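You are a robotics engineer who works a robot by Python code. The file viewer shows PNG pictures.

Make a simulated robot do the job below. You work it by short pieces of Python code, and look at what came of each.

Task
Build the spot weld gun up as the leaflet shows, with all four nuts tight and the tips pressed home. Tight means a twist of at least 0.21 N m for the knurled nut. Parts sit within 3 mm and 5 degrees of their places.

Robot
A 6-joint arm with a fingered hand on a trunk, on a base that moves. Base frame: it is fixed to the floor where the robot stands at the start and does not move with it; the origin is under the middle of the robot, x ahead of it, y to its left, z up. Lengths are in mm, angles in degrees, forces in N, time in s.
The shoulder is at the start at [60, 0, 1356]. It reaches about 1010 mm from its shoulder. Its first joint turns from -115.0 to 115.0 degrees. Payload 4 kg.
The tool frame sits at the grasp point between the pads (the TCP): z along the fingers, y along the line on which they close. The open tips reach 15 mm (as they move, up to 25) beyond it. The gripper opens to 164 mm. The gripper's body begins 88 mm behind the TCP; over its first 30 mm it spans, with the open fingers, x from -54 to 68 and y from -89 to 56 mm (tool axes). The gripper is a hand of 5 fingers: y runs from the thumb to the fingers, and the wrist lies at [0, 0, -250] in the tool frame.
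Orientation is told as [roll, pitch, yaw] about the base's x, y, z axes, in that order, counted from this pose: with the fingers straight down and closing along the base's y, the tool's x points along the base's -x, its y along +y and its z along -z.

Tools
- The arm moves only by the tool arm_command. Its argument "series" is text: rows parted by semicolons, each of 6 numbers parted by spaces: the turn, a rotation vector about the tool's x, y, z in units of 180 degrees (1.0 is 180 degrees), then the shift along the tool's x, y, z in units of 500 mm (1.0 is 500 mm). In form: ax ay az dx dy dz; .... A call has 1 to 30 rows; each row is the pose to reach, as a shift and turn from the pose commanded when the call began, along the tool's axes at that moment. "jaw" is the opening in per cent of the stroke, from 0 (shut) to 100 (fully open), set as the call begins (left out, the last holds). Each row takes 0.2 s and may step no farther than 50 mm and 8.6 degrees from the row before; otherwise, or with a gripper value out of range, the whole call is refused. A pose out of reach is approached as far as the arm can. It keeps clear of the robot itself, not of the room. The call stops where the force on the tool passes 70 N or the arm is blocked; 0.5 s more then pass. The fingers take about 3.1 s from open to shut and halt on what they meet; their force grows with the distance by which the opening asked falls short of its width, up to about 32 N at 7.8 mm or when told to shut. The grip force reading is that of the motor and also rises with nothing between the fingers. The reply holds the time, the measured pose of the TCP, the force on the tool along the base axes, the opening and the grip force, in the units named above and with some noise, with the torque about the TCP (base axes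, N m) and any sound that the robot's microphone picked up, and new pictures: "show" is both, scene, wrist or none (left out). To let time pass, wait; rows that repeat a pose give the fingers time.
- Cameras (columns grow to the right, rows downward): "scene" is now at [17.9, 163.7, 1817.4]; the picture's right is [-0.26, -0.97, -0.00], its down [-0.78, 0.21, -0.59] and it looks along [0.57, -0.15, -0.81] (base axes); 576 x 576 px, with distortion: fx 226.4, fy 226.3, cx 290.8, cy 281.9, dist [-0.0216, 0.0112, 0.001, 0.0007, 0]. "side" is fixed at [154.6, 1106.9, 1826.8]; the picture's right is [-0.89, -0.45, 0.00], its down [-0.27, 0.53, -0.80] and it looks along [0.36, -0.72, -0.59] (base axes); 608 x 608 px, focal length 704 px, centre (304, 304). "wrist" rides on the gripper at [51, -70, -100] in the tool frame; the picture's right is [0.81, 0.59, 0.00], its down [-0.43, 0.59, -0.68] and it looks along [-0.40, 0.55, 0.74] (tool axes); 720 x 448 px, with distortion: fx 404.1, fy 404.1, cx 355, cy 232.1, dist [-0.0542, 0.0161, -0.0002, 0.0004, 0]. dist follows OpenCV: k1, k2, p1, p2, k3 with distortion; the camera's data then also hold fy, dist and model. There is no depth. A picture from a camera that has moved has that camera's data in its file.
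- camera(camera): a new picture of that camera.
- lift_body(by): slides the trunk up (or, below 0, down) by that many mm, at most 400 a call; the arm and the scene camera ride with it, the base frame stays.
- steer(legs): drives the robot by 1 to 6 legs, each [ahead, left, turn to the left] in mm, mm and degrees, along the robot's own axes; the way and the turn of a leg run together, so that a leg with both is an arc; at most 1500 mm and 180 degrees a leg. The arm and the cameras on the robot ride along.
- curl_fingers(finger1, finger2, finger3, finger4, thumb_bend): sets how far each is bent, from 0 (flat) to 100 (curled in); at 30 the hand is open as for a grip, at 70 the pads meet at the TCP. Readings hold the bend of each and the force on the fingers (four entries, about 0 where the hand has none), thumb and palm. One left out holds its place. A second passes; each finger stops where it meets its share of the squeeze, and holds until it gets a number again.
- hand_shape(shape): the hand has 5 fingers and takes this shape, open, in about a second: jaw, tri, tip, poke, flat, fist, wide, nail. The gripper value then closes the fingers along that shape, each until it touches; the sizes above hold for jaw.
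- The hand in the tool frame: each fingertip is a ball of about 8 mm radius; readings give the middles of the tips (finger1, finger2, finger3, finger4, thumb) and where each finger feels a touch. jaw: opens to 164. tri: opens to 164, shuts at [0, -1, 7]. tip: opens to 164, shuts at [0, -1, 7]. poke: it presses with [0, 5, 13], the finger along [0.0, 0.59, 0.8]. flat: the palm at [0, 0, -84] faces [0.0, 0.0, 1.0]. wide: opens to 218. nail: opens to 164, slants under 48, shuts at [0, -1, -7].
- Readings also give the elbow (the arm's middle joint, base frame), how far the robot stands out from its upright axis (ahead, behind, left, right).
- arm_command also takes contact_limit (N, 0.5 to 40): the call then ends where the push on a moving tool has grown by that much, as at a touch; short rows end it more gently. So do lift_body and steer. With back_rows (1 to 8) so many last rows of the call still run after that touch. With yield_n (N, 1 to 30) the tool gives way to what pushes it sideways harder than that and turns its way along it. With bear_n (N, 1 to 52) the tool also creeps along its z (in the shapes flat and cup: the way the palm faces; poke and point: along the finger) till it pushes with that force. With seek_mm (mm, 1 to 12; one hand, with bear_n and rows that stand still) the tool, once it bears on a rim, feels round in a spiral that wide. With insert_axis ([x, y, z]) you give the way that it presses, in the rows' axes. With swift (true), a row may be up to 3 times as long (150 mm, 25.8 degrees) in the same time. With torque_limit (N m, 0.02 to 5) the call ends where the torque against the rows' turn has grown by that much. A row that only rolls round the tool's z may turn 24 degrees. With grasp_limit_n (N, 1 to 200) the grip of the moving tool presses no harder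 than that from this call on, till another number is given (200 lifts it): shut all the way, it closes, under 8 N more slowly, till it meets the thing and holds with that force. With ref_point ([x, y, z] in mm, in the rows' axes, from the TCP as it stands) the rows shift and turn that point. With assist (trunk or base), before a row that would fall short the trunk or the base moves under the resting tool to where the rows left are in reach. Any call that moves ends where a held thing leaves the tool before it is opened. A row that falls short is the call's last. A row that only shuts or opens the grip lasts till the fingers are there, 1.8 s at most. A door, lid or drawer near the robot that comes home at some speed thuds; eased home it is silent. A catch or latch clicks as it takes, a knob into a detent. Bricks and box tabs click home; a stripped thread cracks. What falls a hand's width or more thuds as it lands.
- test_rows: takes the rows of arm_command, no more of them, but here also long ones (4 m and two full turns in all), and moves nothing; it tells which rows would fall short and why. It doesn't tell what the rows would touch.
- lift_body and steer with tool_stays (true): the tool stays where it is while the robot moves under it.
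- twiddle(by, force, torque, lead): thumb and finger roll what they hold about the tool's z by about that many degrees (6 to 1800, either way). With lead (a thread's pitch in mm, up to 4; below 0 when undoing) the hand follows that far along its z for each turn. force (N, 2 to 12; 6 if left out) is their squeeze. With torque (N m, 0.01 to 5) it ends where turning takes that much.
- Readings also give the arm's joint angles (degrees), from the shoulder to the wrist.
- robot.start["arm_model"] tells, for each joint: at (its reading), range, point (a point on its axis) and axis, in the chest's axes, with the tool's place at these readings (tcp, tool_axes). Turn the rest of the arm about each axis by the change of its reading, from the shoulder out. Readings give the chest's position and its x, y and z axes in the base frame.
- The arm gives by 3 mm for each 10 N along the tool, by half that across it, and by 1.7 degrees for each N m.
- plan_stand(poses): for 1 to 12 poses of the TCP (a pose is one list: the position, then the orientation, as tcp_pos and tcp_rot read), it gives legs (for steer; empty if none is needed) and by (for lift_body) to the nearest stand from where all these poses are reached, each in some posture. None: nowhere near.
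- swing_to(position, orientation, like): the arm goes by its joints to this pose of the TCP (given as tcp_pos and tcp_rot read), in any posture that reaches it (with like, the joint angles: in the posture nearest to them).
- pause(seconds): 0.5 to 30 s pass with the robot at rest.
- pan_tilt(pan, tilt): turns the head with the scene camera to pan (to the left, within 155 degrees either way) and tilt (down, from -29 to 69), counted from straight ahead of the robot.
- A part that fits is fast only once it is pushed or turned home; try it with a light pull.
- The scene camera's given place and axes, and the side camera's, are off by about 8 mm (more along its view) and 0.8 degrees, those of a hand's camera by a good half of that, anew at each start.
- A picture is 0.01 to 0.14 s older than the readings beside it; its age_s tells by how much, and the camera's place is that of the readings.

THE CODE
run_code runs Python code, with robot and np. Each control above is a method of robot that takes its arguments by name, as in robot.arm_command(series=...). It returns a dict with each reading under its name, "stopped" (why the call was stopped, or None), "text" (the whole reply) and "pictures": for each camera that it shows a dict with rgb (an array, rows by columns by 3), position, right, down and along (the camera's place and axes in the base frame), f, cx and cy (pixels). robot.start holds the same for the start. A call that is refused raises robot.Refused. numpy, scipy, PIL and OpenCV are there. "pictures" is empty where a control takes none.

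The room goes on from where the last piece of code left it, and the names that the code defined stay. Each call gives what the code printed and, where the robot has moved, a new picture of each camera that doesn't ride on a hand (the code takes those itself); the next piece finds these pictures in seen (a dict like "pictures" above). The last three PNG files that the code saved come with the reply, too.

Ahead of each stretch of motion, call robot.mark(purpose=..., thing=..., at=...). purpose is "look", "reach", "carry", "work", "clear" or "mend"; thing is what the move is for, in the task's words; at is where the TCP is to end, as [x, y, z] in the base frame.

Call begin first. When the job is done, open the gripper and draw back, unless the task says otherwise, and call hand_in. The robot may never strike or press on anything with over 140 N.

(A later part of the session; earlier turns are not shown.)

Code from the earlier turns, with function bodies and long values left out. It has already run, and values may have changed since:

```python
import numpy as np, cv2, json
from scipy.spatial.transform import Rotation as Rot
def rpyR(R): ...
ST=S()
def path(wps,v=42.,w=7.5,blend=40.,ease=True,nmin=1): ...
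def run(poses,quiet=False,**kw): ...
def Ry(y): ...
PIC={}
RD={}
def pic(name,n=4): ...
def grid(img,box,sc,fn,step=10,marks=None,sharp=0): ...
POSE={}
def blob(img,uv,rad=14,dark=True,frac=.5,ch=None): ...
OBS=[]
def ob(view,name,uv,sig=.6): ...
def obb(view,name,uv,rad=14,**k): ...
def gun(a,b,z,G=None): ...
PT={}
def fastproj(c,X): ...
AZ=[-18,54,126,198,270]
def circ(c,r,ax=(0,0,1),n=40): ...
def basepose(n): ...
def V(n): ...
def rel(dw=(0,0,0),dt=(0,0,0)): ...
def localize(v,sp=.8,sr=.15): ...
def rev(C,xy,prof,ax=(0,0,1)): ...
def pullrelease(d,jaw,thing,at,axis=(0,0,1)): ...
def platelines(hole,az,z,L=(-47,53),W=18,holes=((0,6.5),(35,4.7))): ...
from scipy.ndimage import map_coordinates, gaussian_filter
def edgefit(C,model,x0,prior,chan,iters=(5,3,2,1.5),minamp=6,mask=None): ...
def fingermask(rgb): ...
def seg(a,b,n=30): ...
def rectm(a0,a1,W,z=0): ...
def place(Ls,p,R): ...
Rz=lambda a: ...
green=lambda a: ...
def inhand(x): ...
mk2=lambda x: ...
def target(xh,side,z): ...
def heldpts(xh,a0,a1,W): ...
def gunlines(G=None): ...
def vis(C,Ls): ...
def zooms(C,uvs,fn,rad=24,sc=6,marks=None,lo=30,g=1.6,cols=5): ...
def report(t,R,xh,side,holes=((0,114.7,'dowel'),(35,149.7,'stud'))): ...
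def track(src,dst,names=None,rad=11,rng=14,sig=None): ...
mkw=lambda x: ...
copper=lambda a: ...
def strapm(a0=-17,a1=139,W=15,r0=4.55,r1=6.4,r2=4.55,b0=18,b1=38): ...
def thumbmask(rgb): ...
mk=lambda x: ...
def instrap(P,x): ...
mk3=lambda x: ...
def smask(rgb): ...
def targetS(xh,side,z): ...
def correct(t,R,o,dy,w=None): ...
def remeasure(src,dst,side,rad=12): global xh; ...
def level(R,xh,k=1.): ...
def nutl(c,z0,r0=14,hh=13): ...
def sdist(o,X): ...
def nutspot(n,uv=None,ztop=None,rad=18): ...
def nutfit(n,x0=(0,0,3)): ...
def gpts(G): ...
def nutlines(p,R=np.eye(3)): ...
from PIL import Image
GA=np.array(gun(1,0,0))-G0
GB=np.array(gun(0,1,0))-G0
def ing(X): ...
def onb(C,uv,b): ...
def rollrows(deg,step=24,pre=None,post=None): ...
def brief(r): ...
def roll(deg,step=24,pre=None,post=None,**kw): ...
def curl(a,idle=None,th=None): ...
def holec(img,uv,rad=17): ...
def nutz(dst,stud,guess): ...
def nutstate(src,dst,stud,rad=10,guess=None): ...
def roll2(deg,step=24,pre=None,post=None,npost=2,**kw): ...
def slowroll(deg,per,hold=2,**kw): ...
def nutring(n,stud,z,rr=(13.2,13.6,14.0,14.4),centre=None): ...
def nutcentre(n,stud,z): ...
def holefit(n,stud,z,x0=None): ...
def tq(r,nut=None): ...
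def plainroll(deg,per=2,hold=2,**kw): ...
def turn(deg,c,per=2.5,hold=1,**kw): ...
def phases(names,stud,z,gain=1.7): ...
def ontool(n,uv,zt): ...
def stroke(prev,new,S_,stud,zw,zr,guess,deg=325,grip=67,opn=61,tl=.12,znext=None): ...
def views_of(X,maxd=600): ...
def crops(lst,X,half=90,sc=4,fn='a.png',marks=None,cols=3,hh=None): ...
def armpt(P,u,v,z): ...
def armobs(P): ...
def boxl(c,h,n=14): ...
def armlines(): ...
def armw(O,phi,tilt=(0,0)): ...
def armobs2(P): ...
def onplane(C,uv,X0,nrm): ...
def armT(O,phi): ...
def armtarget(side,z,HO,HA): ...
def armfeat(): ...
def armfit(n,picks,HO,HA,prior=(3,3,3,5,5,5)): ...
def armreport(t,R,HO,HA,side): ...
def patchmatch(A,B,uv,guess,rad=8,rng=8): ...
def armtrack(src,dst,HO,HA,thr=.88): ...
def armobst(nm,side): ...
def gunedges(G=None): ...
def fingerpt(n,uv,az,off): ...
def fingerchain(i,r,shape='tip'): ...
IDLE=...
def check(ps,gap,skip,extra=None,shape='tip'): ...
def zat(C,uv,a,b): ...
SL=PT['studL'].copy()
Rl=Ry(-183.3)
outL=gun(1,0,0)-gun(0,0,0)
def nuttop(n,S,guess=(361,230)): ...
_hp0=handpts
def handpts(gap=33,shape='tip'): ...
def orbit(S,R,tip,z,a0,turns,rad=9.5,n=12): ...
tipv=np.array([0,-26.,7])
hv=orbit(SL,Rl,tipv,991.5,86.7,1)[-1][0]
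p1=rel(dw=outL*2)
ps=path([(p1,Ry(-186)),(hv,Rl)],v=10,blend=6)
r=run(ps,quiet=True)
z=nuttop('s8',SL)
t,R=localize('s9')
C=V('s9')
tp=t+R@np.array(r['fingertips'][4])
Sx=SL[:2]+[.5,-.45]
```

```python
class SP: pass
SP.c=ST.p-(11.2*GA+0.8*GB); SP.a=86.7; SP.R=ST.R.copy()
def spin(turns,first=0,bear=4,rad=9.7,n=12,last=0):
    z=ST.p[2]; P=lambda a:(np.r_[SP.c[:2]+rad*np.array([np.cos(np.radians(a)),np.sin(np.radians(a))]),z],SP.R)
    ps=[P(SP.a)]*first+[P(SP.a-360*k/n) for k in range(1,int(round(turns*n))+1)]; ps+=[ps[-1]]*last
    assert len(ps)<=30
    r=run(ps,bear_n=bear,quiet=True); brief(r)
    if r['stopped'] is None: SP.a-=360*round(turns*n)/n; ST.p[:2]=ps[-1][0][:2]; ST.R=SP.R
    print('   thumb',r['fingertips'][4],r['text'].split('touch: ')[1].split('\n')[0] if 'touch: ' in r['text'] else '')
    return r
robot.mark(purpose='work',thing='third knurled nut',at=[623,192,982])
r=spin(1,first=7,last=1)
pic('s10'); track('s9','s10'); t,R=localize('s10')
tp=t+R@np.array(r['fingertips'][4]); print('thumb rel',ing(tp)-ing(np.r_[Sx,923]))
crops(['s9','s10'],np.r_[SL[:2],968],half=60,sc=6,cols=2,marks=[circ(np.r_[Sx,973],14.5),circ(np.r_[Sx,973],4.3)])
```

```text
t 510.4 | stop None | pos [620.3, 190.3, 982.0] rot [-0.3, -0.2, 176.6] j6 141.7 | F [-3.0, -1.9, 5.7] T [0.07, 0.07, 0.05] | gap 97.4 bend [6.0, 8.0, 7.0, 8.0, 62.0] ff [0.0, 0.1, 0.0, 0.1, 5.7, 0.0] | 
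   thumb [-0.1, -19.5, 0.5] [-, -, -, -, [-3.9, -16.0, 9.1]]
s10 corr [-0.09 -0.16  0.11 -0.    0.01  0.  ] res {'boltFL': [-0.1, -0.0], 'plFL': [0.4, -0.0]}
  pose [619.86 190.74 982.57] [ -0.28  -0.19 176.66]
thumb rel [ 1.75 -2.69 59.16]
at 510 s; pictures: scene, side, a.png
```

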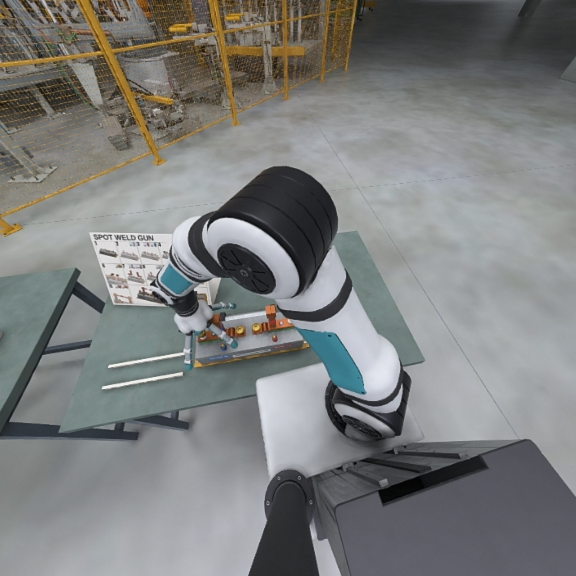

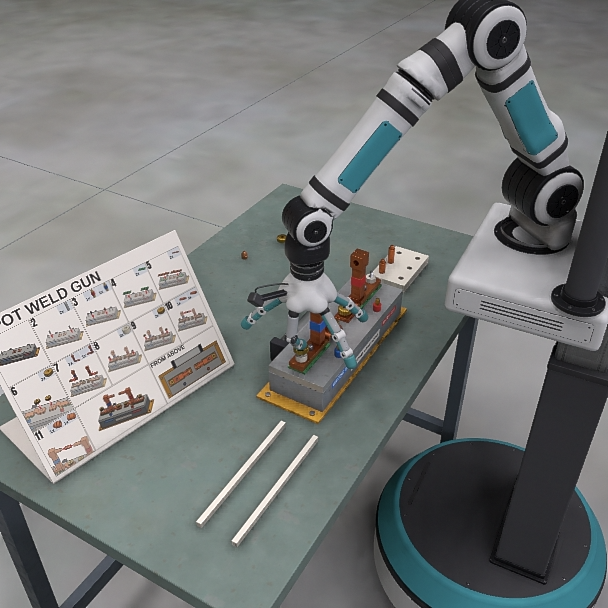

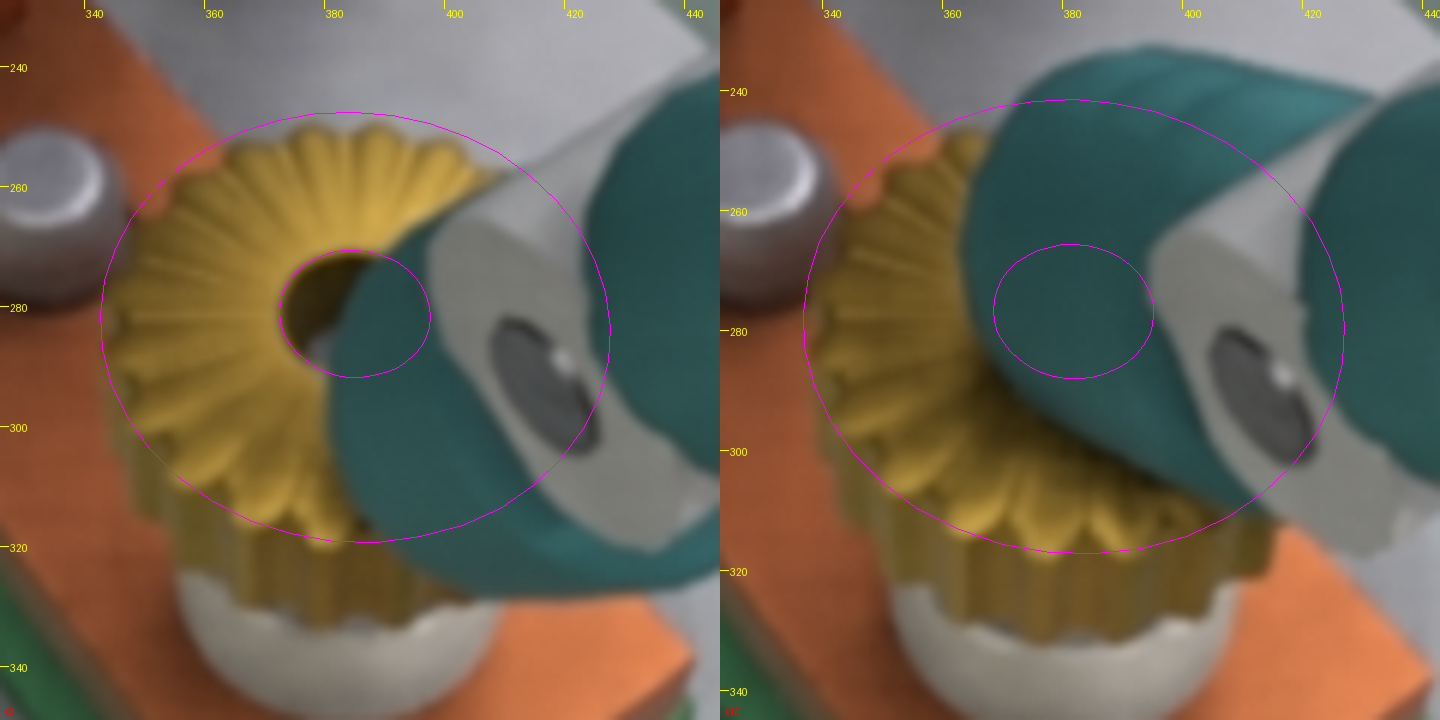

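```python
ST.p[2]-=1.5
HL=gun(85.9,0,0)[:2]; HR=gun(-85.9,0,0)[:2]
TB=np.array([0,-26.6,7.4])
def thumbpose(S,Hc,th,rho,zb,yref):
    b=np.r_[S[:2]+rho*np.array([np.cos(np.radians(th)),np.sin(np.radians(th))]),zb]; d=Hc-b[:2]
    y=np.degrees(np.arctan2(-d[0],d[1])); R=Ry(y); return b-R@TB,R
def cycle(S,Hc,th0,zb,rho=18.,half=62,back=26.5):
    ps=[thumbpose(S,Hc,th0+a,rho,zb,0) for a in np.linspace(half,-half,8)]
    ps+=[thumbpose(S,Hc,th0+a,r_,zb,0) for a,r_ in[(-half,back-2),(-half*.55,back),(0,back),(half*.55,back),(half+2,back-2)]]
    return ps
IDLE[8]=[(45,-100),(84,-55),(102,-27),(114,-7)]
for zt in(973,966.5):
    ps=cycle(Sx,HL,86.7,zt-4.5); print(check(ps,37.2,('studL',),shape='thumb'))
print([np.round(rpyR(R)[2],1) for p,R in ps])
```

```text
13 rows [(8.4, 'bushL', 'th', 1), (10.2, 'aLhead', 'f3', 9), (19.4, 'aLfoot', 'th', 0), (20.6, 'fitBg2', 'f3', 9), (24.7, 'aLpost', 'f3', 12)] | ik True min [-50.  25.   0. 111.   0.  40. 127.] max [-47.  27.   0. 115.   0.  42. 157.]
(8.4, True)
13 rows [(2.5, 'bushL', 'th', 1), (6.8, 'aLhead', 'f3', 8), (12.9, 'aLfoot', 'th', 0), (15.5, 'fitBg2', 'f3', 9), (20.9, 'strapL', 'th', 0)] | ik True min [-50.  25.   0. 111.   0.  39. 127.] max [-47.  28.   0. 115.   0.  41. 157.]
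(2.5, True)
[np.float64(-171.3), np.float64(-174.3), np.float64(-177.9), np.float64(178.3), np.float64(174.4), np.float64(170.5), np.float64(167.0), np.float64(163.8), np.float64(160.2), np.float64(166.5), np.float64(176.4), np.float64(-173.8), np.float64(-167.2)]
at 510 s; pictures: none, as the robot has not moved
```

```python
def cycle(S,Hc,th0,zb,rho=18.,half=62,back=26.5,dz=0):
    ps=[thumbpose(S,Hc,th0+a,rho,zb-dz*i/7,0) for i,a in enumerate(np.linspace(half,-half,8))]
    ps+=[thumbpose(S,Hc,th0+a*half,r_,zb-dz,0) for a,r_ in[(-1,back-2),(-.68,back),(-.23,back),(.23,back),(.68,back),(1.03,back-2)]]
    return ps
st=thumbpose(Sx,HL,86.7+55,27,968.5,0)
up=ST.p.copy(); up[2]=992
ps=path([(up,ST.R),(st[0]*[1,1,0]+[0,0,992],st[1]),st],v=9,w=5,blend=8)
print(check(ps,37.2,('studL',),shape='thumb'))
r=run(ps,quiet=True); brief(r); print(r['fingertips'][4])
pic('s11'); track('s9','s11'); t,R=localize('s11'); tp=t+R@TB; print('thumb rel',ing(tp)-ing(np.r_[Sx,923]),'cmd err',t-ST.p)
crops(['s9','s11'],np.r_[SL[:2],968],half=60,sc=6,cols=2,marks=[circ(np.r_[Sx,973],14.5),circ(np.r_[Sx,973],4.3)])
```

```text
7 rows [(9.8, 'aLhead', 'f2', 6), (13.1, 'bushL', 'th', 0), (20.0, 'aLfoot', 'th', 6), (24.8, 'aLpost', 'f3', 6)] | ik True min [-50.  23.   0. 114.   0.  40. 128.] max [-49.  25.   0. 115.   0.  43. 142.]
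(9.8, True)
t 512.1 | stop None | pos [605.9, 201.6, 975.4] rot [-0.1, -0.3, -168.2] j6 128.6 | F [-0.1, 0.2, 0.0] T [-0.06, 0.02, 0.01] | gap 97.4 bend [6.0, 8.0, 7.0, 8.0, 62.0] ff [0.0, 0.0, 0.0, 0.1, 0.1, 0.1] | 
[0.0, -21.1, 2.2]
s11 corr [ 0.44 -1.5   0.1  -0.07 -0.04 -0.04] res {'boltFL': [-0.1, -0.3], 'plFL': [0.1, 3.2]}
  pose [606.51 200.64 975.31] [  -0.09   -0.25 -168.16]
thumb rel [ 17.04 -23.48  44.95] cmd err [-1.3   1.61 -0.59]
at 512 s; pictures: scene, side, a.png
```

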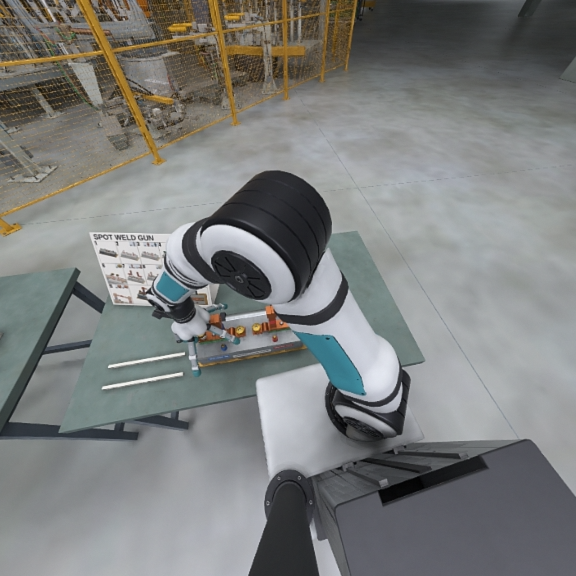

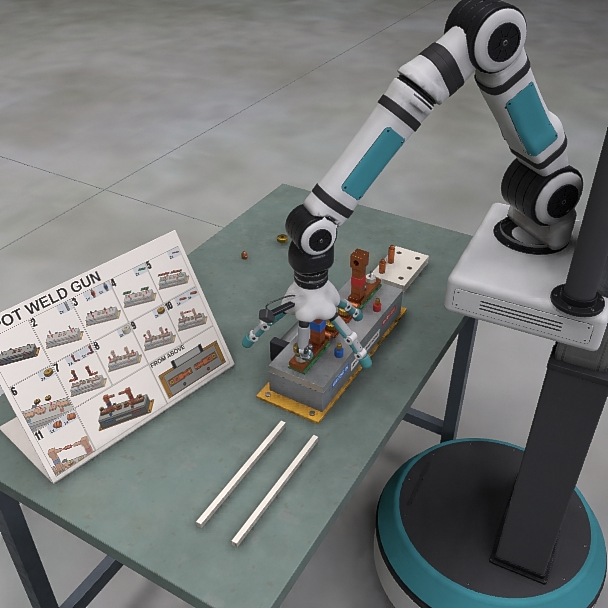

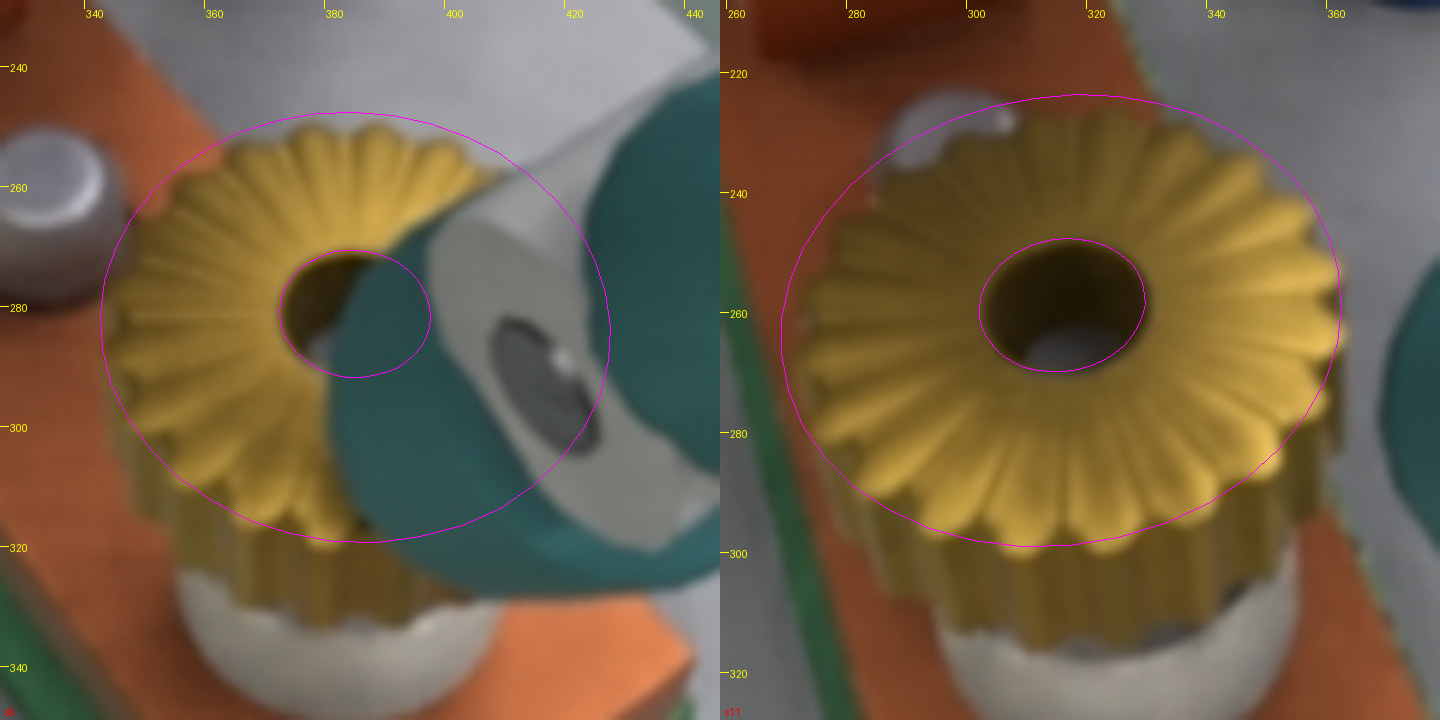

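```python
r=robot.curl_fingers(thumb_bend=60); ST.r=r; brief(r); print(r['fingertips'])
```

```text
t 513.0 | stop None | pos [606.1, 201.6, 975.8] rot [-0.2, -0.2, -168.3] j6 128.6 | F [-0.11, 0.23, -0.14] T [0.02, -0.02, 0.02] | gap 97.0 bend [6.0, 8.0, 7.0, 8.0, 61.0] ff [0.0, 0.0, 0.1, 0.0, 0.1, 0.0] | 
[[110.7, -36.0, -10.0], [68.4, 94.8, -9.7], [-68.6, 94.2, -9.9], [-110.7, -36.2, -10.8], [-0.3, -22.3, 1.5]]
at 513 s; pictures: scene, side
```

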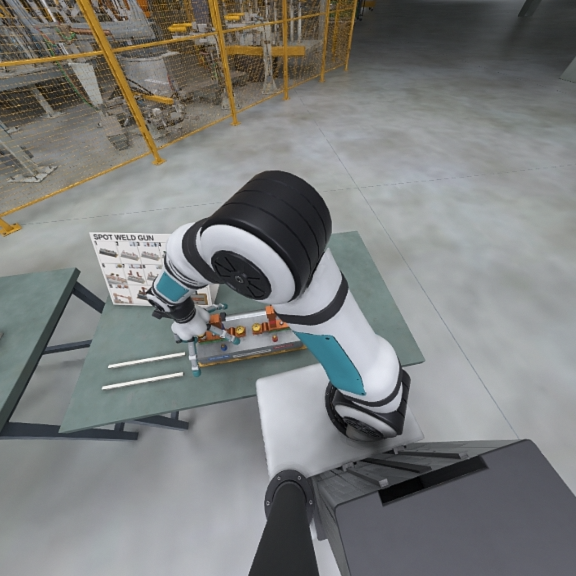

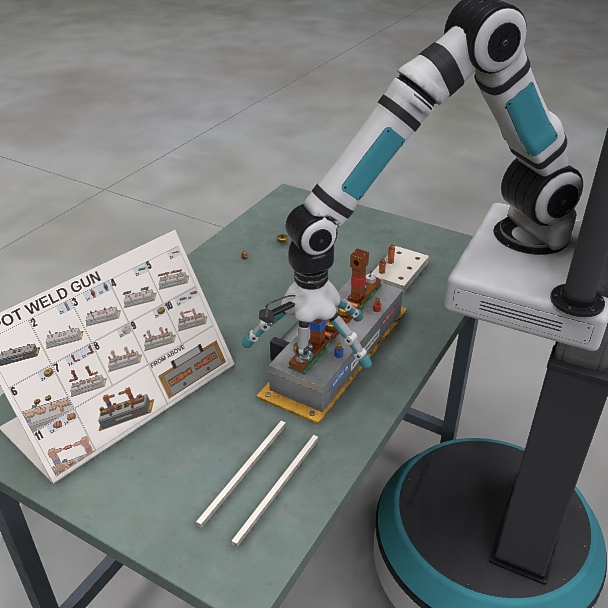

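```python
ST.p=t.copy()+[.2,-.3,.2]
TB=np.array([0,-25.,4.5])
cy=cycle(Sx,HL,86.7,968.5)
ps=[thumbpose(Sx,HL,86.7+60,22.5,968.5,0)]+cy[:8]
r=run(ps,quiet=True); brief(r); print(r['fingertips'][4],r['text'].split('touch: ')[1].split('\n')[0] if 'touch: ' in r['text'] else '')
pic('s12'); Image.fromarray(V('s12')['rgb']).save('a.png')
```

```text
t 515.3 | stop None | pos [635.7, 192.6, 972.6] rot [-0.3, 0.0, 163.8] j6 153.7 | F [4.1, 1.0, 0.8] T [0.01, 0.02, -0.09] | gap 97.1 bend [6.0, 8.0, 7.0, 8.0, 60.0] ff [0.0, 0.1, 0.0, 0.0, 4.2, 0.0] | 
[0.1, -22.0, 0.8] [-, -, -, -, [-4.4, -19.6, 0.6]]
at 515 s; pictures: scene, side, a.png
```

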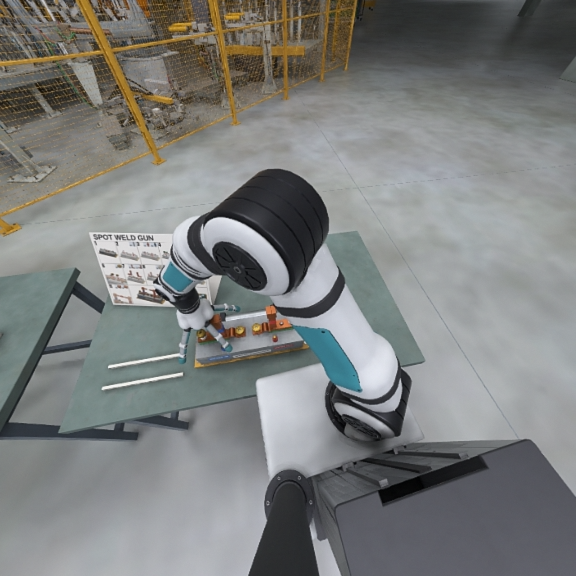

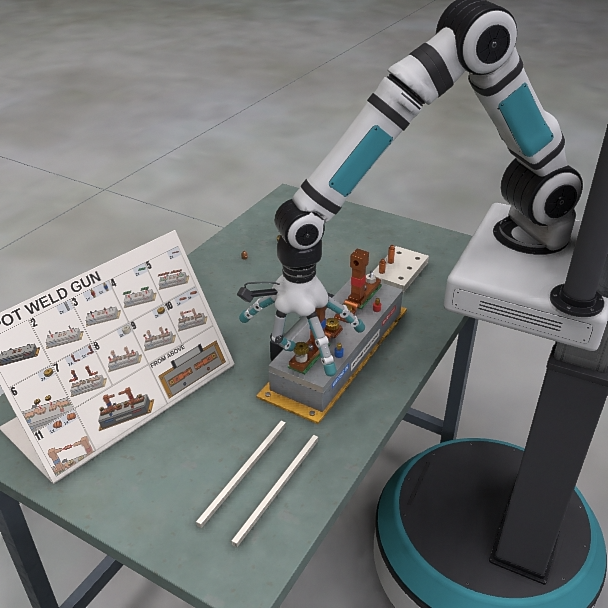

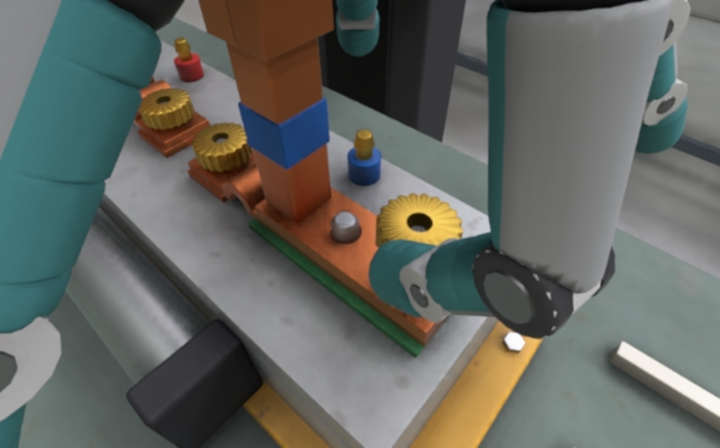

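```python
def locL(n,src='s9'):
    C=V(n); OBS[:]=[o for o in OBS if o[0]!=n]
    u=fastproj(C,PT['boltFL'])[0]
    try:
        c,s=blob(C['rgb'],u,15,dark=False,ch=(0,0,1))
        if np.linalg.norm(c-u)<7 and 12<s[0]<26: ob(n,'boltFL',c,.3)
    except Exception as e: print(e)
    return C
C=V('s12')
grid(C['rgb'],(160,20,560,380),3,'a.png',step=20,marks=[fastproj(C,PT[k]) for k in ['fitBluetop','fitRedtop','boltFL','dowLtop','nutLtop','nutRtop']]+vis(C,[circ(np.r_[Sx,973],4.3)]))
```

```text
at 515 s; pictures: a.png
```

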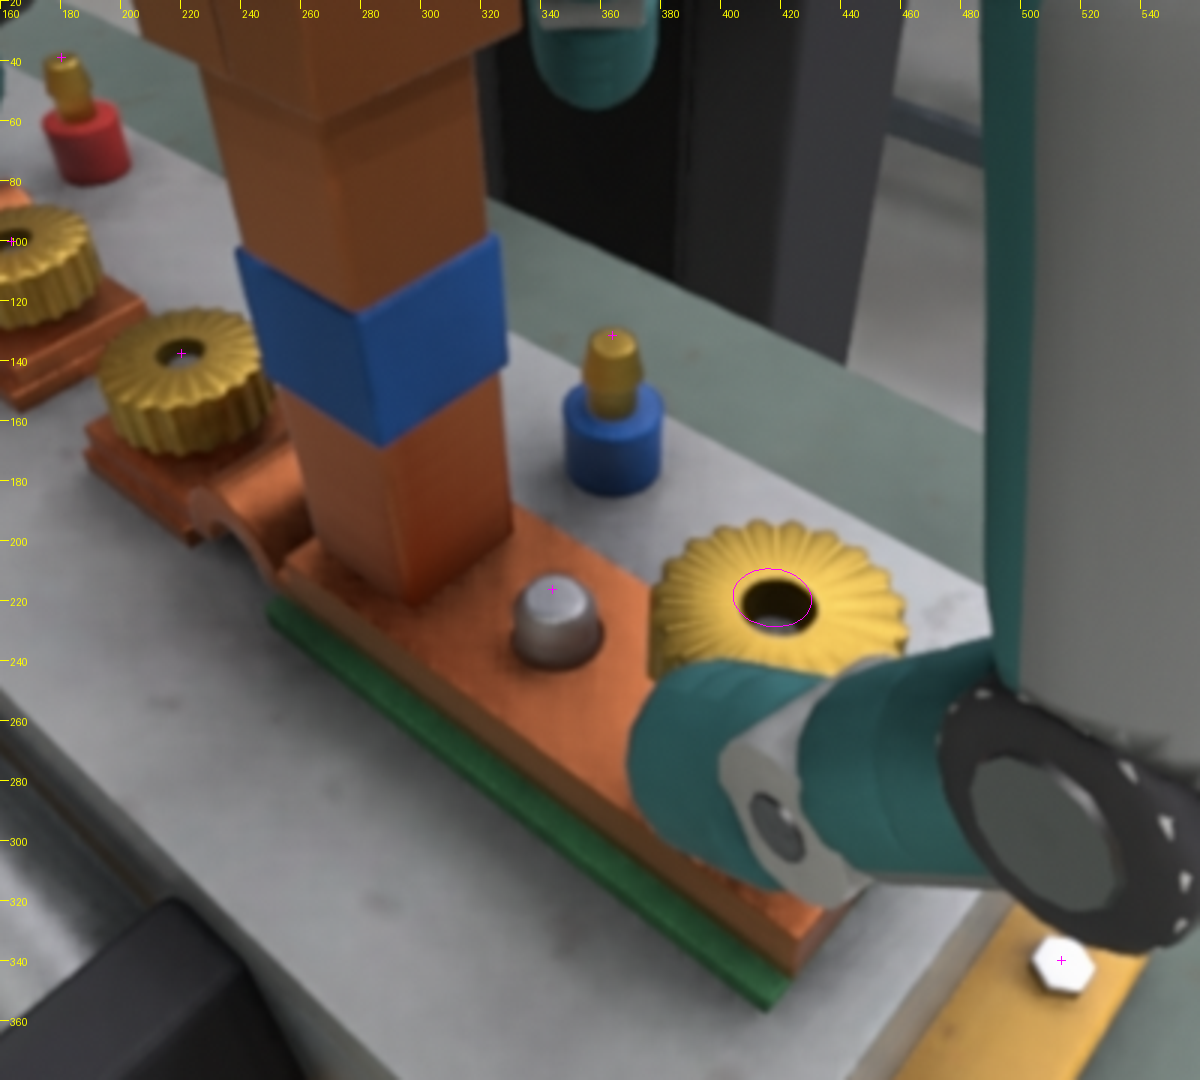

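```python
TB=np.array([0,-22.5,1.2])
def loops(S,Hc,th0,zb,n,rho=18.,dz=.6):
    ps=[]
    for k in range(n):
        cy=cycle(S,Hc,th0,zb-dz*k,rho=rho,dz=dz); back=cycle(S,Hc,th0,zb-dz*k,rho=rho)[8:]; ps+=back+cy[:8]
    return ps
def hL(n):
    C=V(n); OBS[:]=[o for o in OBS if o[0]!=n]; POSE.pop(n,None)
    track('s12',n,rad=9); t,R=localize(n); C=V(n)
    u=fastproj(C,np.r_[Sx,970])[0]; q,m=patchmatch(V('s12')['rgb'],C['rgb'],(419.5,221.7),u,rad=14,rng=12)
    zs=np.arange(960,980,.05); U=fastproj(C,np.array([[Sx[0],Sx[1],z] for z in zs])); i=np.linalg.norm(U-q,axis=1).argmin(); print('nut top',round(zs[i]-923,2),(q-U[i]).round(1),round(m,2)); return zs[i]
OBS[:]=[o for o in OBS if o[0]!='s12']
ob('s12','dowLtop',(345,218.5),.5); ob('s12','fitBluetop',(364.3,133.2),.5); ob('s12','nutLtop',(220.3,137.8),.7); obb('s12','boltFL',(514,341),rad=14,dark=False,ch=(0,0,1))
localize('s12'); PIC['s12b']=PIC['s12']; RD['s12b']=RD['s12']; hL('s12b')
ps=loops(Sx,HL,86.7,969,2); print(check(ps,29,('studL',),shape='thumb'))
r=run(ps,quiet=True); brief(r); print(r['fingertips'][4],r['text'].split('touch: ')[1].split('\n')[0] if 'touch: ' in r['text'] else '')
pic('s13'); z=hL('s13')
crops(['s12','s13'],np.r_[SL[:2],968],half=90,sc=4,cols=2,marks=[circ(np.r_[Sx,973],4.3)])
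```

```text
s12 boltFL [514.89 341.22] [16.2 20.9] [0.89 0.22]
s12 corr [-0.6  -0.82 -0.01 -0.   -0.07 -0.05] res {'dowLtop': [-0.1, -0.5], 'fitBluetop': [0.2, -0.2], 'nutLtop': [0.3, 1.1], 'boltFL': [-0.1, 0.1]}
  pose [635.38 191.47 972.7 ] [ -0.38   0.15 163.76]
s12b corr [-0.61 -0.8   0.02 -0.01 -0.08 -0.05] res {'dowLtop': [-0.0, -0.5], 'fitBluetop': [0.2, -0.2], 'nutLtop': [0.2, 1.1], 'boltFL': [-0.1, 0.1]}
  pose [635.37 191.49 972.73] [ -0.38   0.16 163.77]
nut top 49.85 [1.2 0.2] 1.0
28 rows [(2.6, 'bushL', 'th', 22), (6.5, 'aLhead', 'f3', 14), (12.5, 'aLfoot', 'th', 27), (14.2, 'fitBg2', 'f3', 15), (20.9, 'strapL', 'th', 23)] | ik True min [-51.  25.   0. 110.   0.  40. 128.] max [-48.  28.   0. 115.   0.  42. 158.]
(2.6, True)
t 521.4 | stop None | pos [636.8, 195.2, 969.7] rot [-0.3, -0.3, 163.8] j6 153.5 | F [2.4, 1.6, 0.1] T [0.01, -0.01, -0.05] | gap 97.1 bend [6.0, 8.0, 7.0, 8.0, 60.0] ff [0.0, 0.1, 0.0, 0.1, 2.9, 0.0] | 
[-0.2, -20.8, 0.0] [-, -, -, -, [-3.6, -17.1, 0.3]]
s13 corr [-1.07 -1.26  0.28  0.03  0.01  0.  ] res {'dowLtop': [-0.1, -0.4], 'fitBluetop': [0.2, -0.2], 'nutLtop': [0.2, 1.1], 'boltFL': [-0.1, -0.0]}
  pose [635.4  194.41 969.87] [ -0.34  -0.26 163.79]
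nut top 49.15 [0.9 0.2] 0.98
at 521 s; pictures: scene, side, a.png
```

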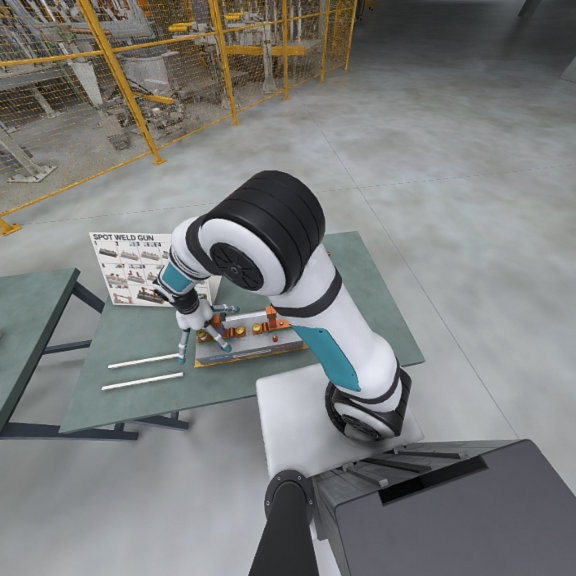

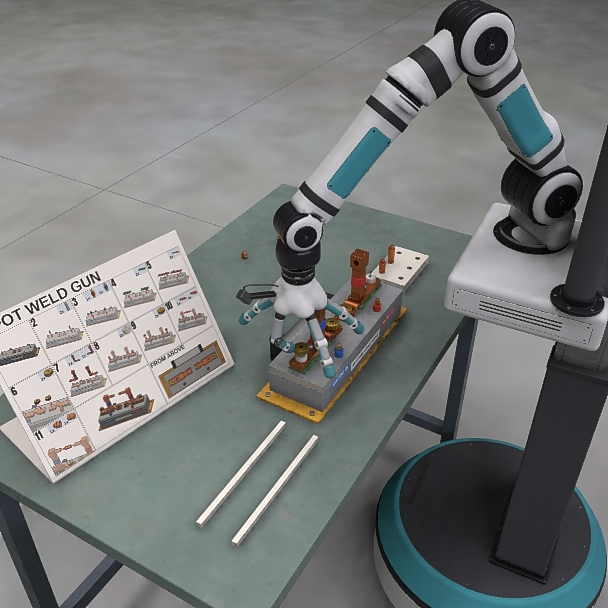

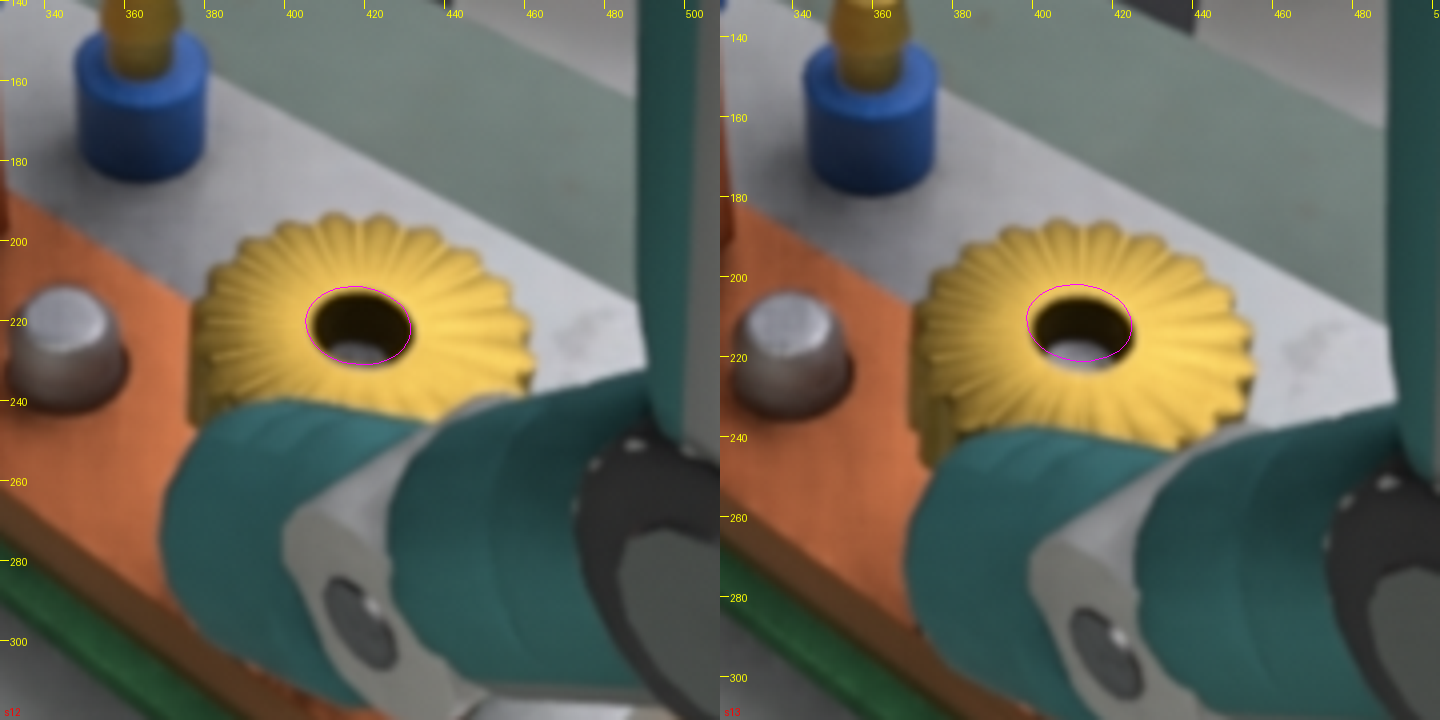

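```python
TB=np.array([0,-21.3,.5])
def cycle(S,Hc,th0,zb,rho=17.5,half=72,back=28,dz=0):
    ps=[thumbpose(S,Hc,th0+a,rho,zb-dz*i/8,0) for i,a in enumerate(np.linspace(half,-half,9))]
    ps+=[thumbpose(S,Hc,th0+a*half,r_,zb-dz,0) for a,r_ in[(-.97,back-3),(-.58,back),(-.19,back),(.19,back),(.58,back),(.99,back-3)]]
    return ps
def loops(S,Hc,th0,zb,n,rho=17.5,dz=.5):
    ps=[]
    for k in range(n):
        cy=cycle(S,Hc,th0,zb-dz*k,rho=rho,dz=dz); back=cycle(S,Hc,th0,zb-dz*k,rho=rho)[9:]; ps+=back+cy[:9]
    return ps
def steps(ps):
    R0=ST.R;m=0
    for p,R in ps: m=max(m,np.degrees(Rot.from_matrix(R0.T@R).magnitude())); R0=R
    return m
def touch(r): return r['text'].split('touch: ')[1].split('\n')[0] if 'touch: ' in r['text'] else ''
ps=loops(Sx,HL,86.7,z-3.5,2); print(steps(ps),check(ps,27,('studL',),shape='thumb'))
r=run(ps,quiet=True); brief(r); print(r['fingertips'][4],touch(r))
pic('s14'); z=hL('s14')
crops(['s13','s14'],np.r_[SL[:2],968],half=90,sc=4,cols=2,marks=[circ(np.r_[Sx,973],4.3)])
```

```text
30 rows [(1.6, 'bushL', 'th', 23), (5.7, 'aLhead', 'f3', 15), (11.7, 'aLfoot', 'th', 28), (12.6, 'fitBg2', 'f3', 16), (20.0, 'strapL', 'th', 24)] | ik True min [-51.  25.   0. 110.   0.  39. 126.] max [-48.  29.   0. 115.   0.  42. 159.]
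8.34952833481836 (1.6, True)
t 527.9 | stop None | pos [635.3, 193.6, 968.8] rot [-0.3, -0.2, 162.9] j6 154.4 | F [1.1, 1.0, 0.4] T [0.04, 0.01, 0.0] | gap 97.2 bend [6.0, 8.0, 7.0, 8.0, 59.0] ff [0.0, 0.0, 0.0, 0.1, 1.6, 0.0] | 
[-0.2, -23.2, 1.3] [-, -, -, -, [-4.6, -19.5, 1.2]]
lost boltFL 0.73
s14 corr [-0.71 -0.58 -0.27  0.11  0.   -0.01] res {'dowLtop': [-0.2, -0.4], 'fitBluetop': [-0.0, -0.0], 'nutLtop': [0.6, 0.9]}
  pose [635.16 192.47 968.91] [ -0.38  -0.22 162.95]
nut top 48.7 [1.8 0.3] 0.85
at 528 s; pictures: scene, side, a.png
```

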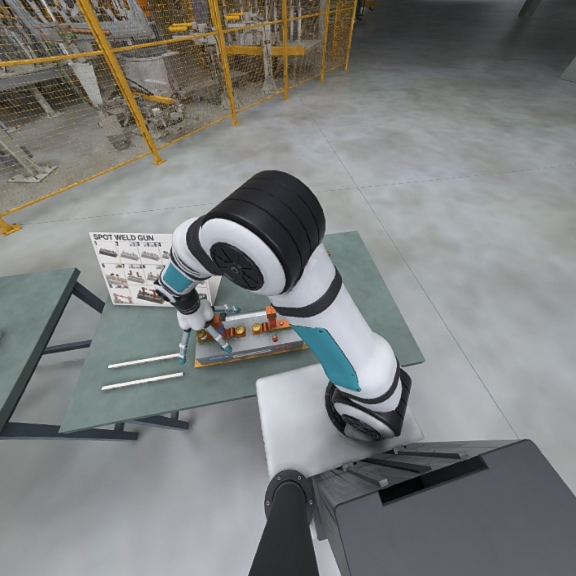

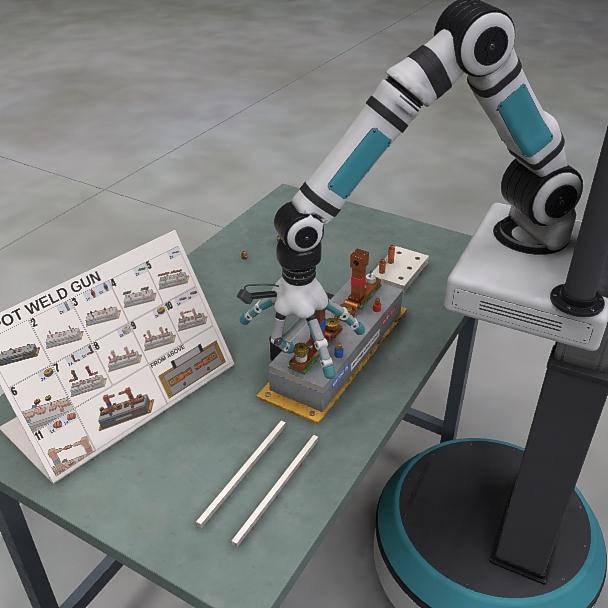

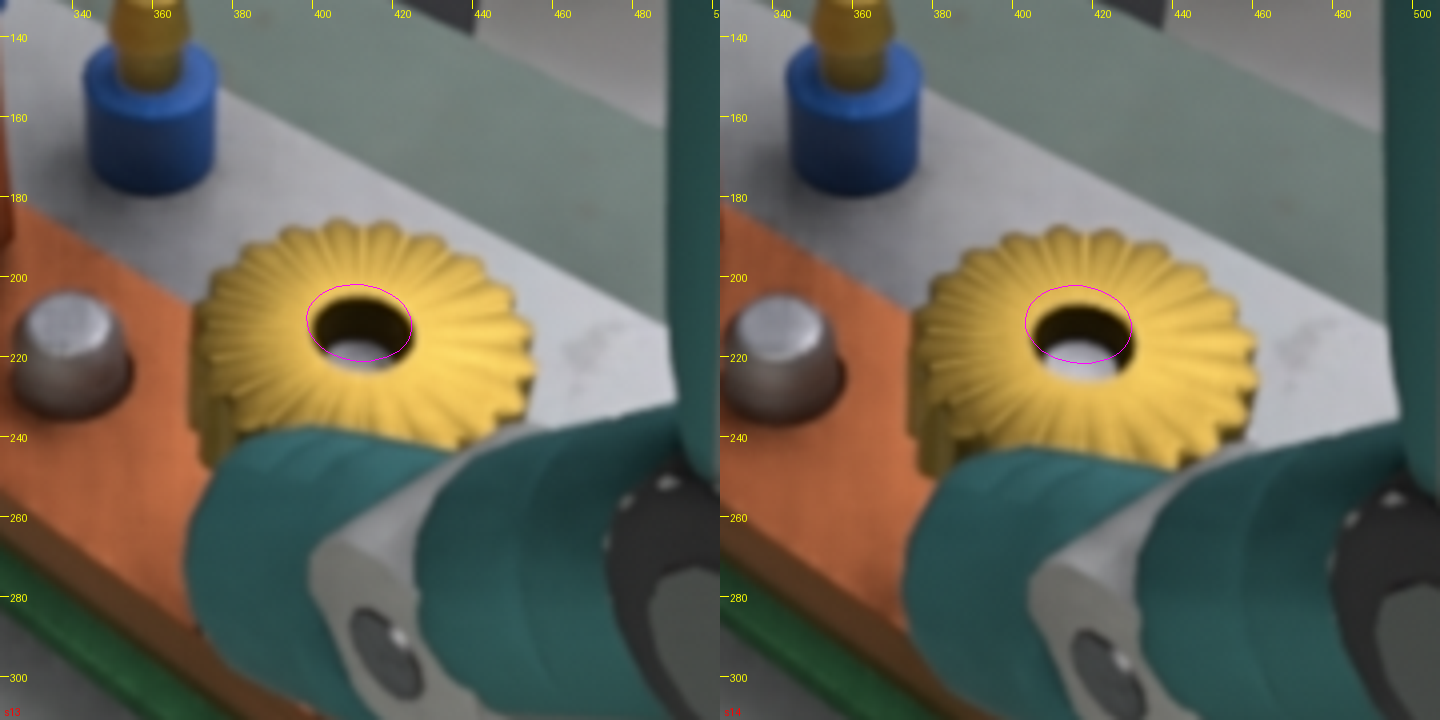

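```python
def faredge(n,S,zg):
    C=V(n); d=np.r_[S[:2]-C['position'][:2],0]; d/=np.linalg.norm(d); zs=np.arange(zg-4,zg+3,.04)
    G=gaussian_filter(C['rgb'][...,0].astype(float),.5); out=[]
    for a in(-25,-12,0,12,25):
        e=Rz(a)@d*4.1; U=fastproj(C,np.c_[np.full(len(zs),S[0]+e[0]),np.full(len(zs),S[1]+e[1]),zs]); pr=map_coordinates(G,[U[:,1]-.5,U[:,0]-.5],order=1)
        g=pr[20:]-pr[:-20]; out.append(zs[10:-10][g.argmax()])
    return np.median(out)
for n in('s12','s13','s14'): print(n,faredge(n,Sx,972)-923)
def hL(n,zg,src='s13'):
    OBS[:]=[o for o in OBS if o[0]!=n]; POSE.pop(n,None); track(src,n,rad=9); localize(n); z=faredge(n,Sx,zg); print('nut top',round(z-923,2)); return z
z=faredge('s14',Sx,972)
for k in range(2):
    TB=np.array([0,.5*(TB[1]+ST.r['fingertips'][4][1]),.5*(TB[2]+ST.r['fingertips'][4][2])])
    ps=loops(Sx,HL,86.7,z-3.5-k,2,rho=17); assert steps(ps)<8.55
    r=run(ps,quiet=True); brief(r); print(r['fingertips'][4],touch(r))
    if r['stopped']: break
pic('s15'); z=hL('s15',970)
crops(['s14','s15'],np.r_[SL[:2],968],half=90,sc=4,cols=2,marks=[circ(np.r_[Sx,973],4.3)])
```

```text
s12 49.479999999995925
s13 48.71999999999662
s14 47.919999999997344
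t 534.4 | stop None | pos [637.8, 191.2, 967.2] rot [-0.5, 0.0, 162.9] j6 154.1 | F [3.8, 0.0, -0.6] T [0.01, 0.02, -0.07] | gap 97.4 bend [6.0, 8.0, 7.0, 8.0, 60.0] ff [0.1, 0.0, 0.0, 0.1, 3.4, 0.0] | 
[0.1, -20.3, -0.1] [-, -, -, -, [-5.9, -17.4, 0.0]]
t 540.9 | stop None | pos [637.0, 191.2, 966.9] rot [-0.4, -0.3, 163.1] j6 153.7 | F [2.3, 0.8, 0.4] T [0.01, -0.05, -0.07] | gap 97.2 bend [6.0, 8.0, 7.0, 8.0, 60.0] ff [0.0, 0.0, 0.3, 0.0, 2.3, 0.0] | 
[0.0, -21.8, -0.6] [-, -, -, -, [-4.6, -18.6, -0.4]]
lost boltFL 0.69
s15 corr [-0.77 -0.39  0.03  0.1   0.01  0.01] res {'dowLtop': [-0.1, -0.4], 'fitBluetop': [0.1, -0.0], 'nutLtop': [0.2, 1.0]}
  pose [636.09 191.1  966.75] [ -0.47  -0.34 163.1 ]
nut top 46.0
at 541 s; pictures: scene, side, a.png
```

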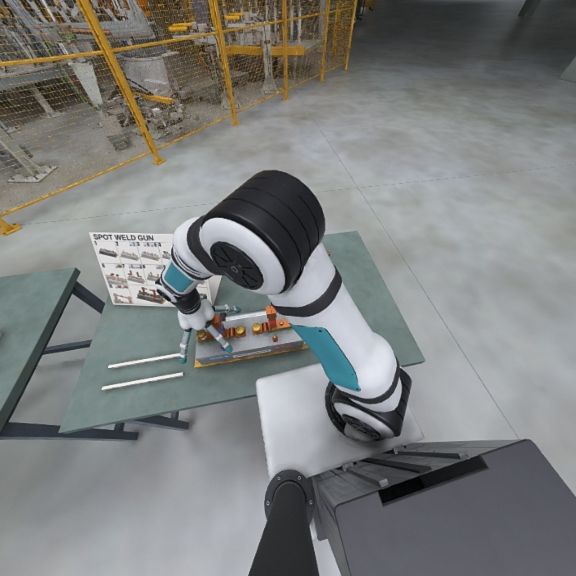

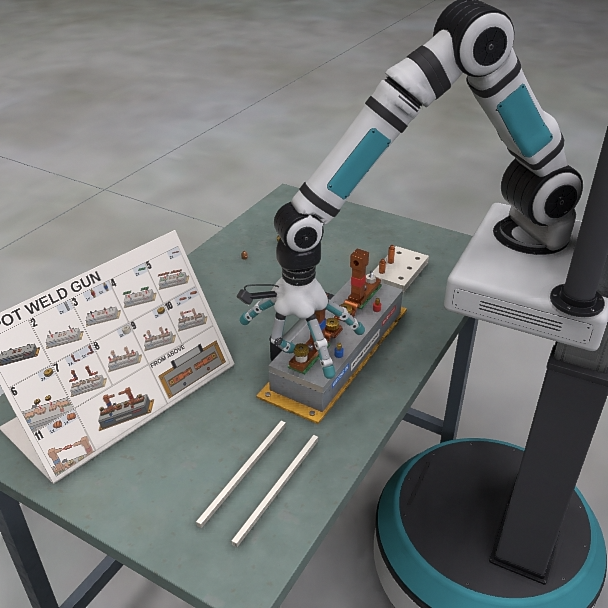

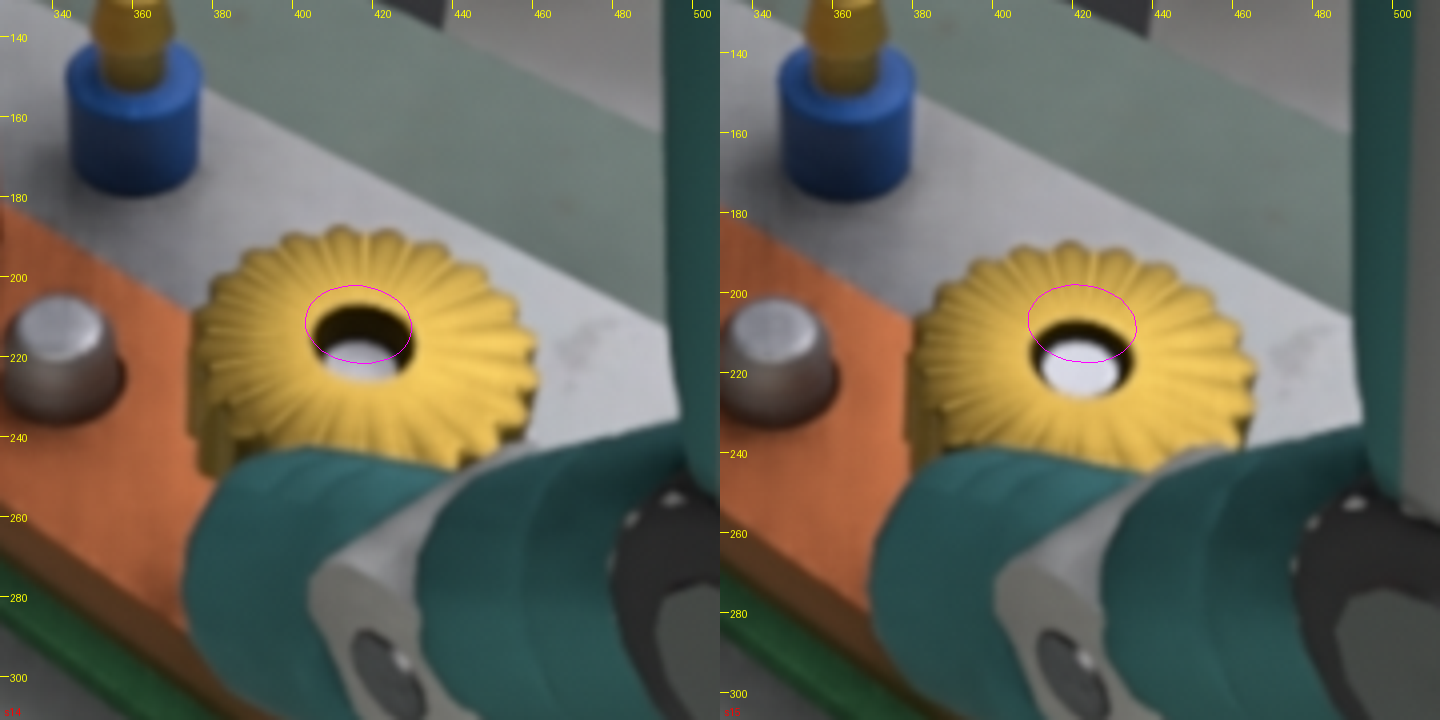

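```python
IDLE18=IDLE[18]; IDLE[18]=IDLE[8]
TB=np.array([0,-21.2,0])
for k in range(2):
    ps=loops(Sx,HL,86.7,966.3-k*.9,2,rho=17,dz=.45); assert steps(ps)<8.55
    c=check(ps,27,('studL','bushL'),shape='thumb'); assert c[0]>2
    r=run(ps,quiet=True); brief(r); print(r['fingertips'][4],touch(r))
    if r['stopped']: break
    pic('s%d'%(16+k)); z=hL('s%d'%(16+k),968.5)
crops(['s15','s17'],np.r_[SL[:2],968],half=90,sc=4,cols=2,marks=[circ(np.r_[Sx,973],4.3)])
```

```text
30 rows [(5.4, 'aLhead', 'f3', 15), (8.9, 'aLfoot', 'th', 29), (17.0, 'strapL', 'th', 28), (20.1, 'fitBg2', 'f3', 16), (21.6, 'plateL', 'th', 29)] | ik True min [-51.  26.   0. 110.   0.  39. 126.] max [-48.  29.   0. 115.   0.  41. 159.]
t 547.4 | stop None | pos [636.8, 194.4, 965.5] rot [-0.6, -0.4, 163.3] j6 153.5 | F [2.0, 2.9, 0.3] T [-0.01, -0.03, -0.09] | gap 97.3 bend [6.0, 8.0, 7.0, 8.0, 61.0] ff [0.0, 0.1, 0.0, 0.1, 2.8, 0.0] | 
[-0.6, -20.8, 1.7] [-, -, -, -, [-4.4, -17.1, 2.1]]
lost boltFL 0.79
s16 corr [-0.89 -0.44  0.66  0.05  0.03 -0.01] res {'dowLtop': [-0.2, -0.3], 'fitBluetop': [0.2, -0.2], 'nutLtop': [0.1, 0.7]}
  pose [635.59 193.9  966.28] [ -0.64  -0.44 163.32]
nut top 45.3
30 rows [(5.1, 'aLhead', 'f3', 15), (8.0, 'aLfoot', 'th', 29), (16.1, 'strapL', 'th', 28), (19.5, 'fitBg2', 'f3', 16), (20.7, 'plateL', 'th', 29)] | ik True min [-51.  26.   0. 110.   0.  39. 126.] max [-48.  29.   0. 115.   0.  41. 159.]
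t 553.9 | stop None | pos [636.0, 191.7, 964.3] rot [-0.5, 0.1, 163.0] j6 154.3 | F [4.7, 2.6, 0.5] T [-0.04, -0.02, -0.13] | gap 97.2 bend [6.0, 8.0, 7.0, 8.0, 60.0] ff [0.0, 0.0, 0.6, 0.0, 4.5, 0.0] | 
[0.4, -20.4, 1.2] [-, -, [-18.8, 37.8, -84.9], -, [-5.7, -20.3, 0.7]]
lost boltFL 0.54
s17 corr [-0.98  0.22  0.3   0.08  0.03  0.06] res {'dowLtop': [0.2, -0.3], 'fitBluetop': [-0.0, -0.2], 'nutLtop': [-0.1, 1.0]}
  pose [636.17 192.82 964.9 ] [ -0.63   0.02 163.13]
nut top 45.18
at 554 s; pictures: scene, side, a.png
```

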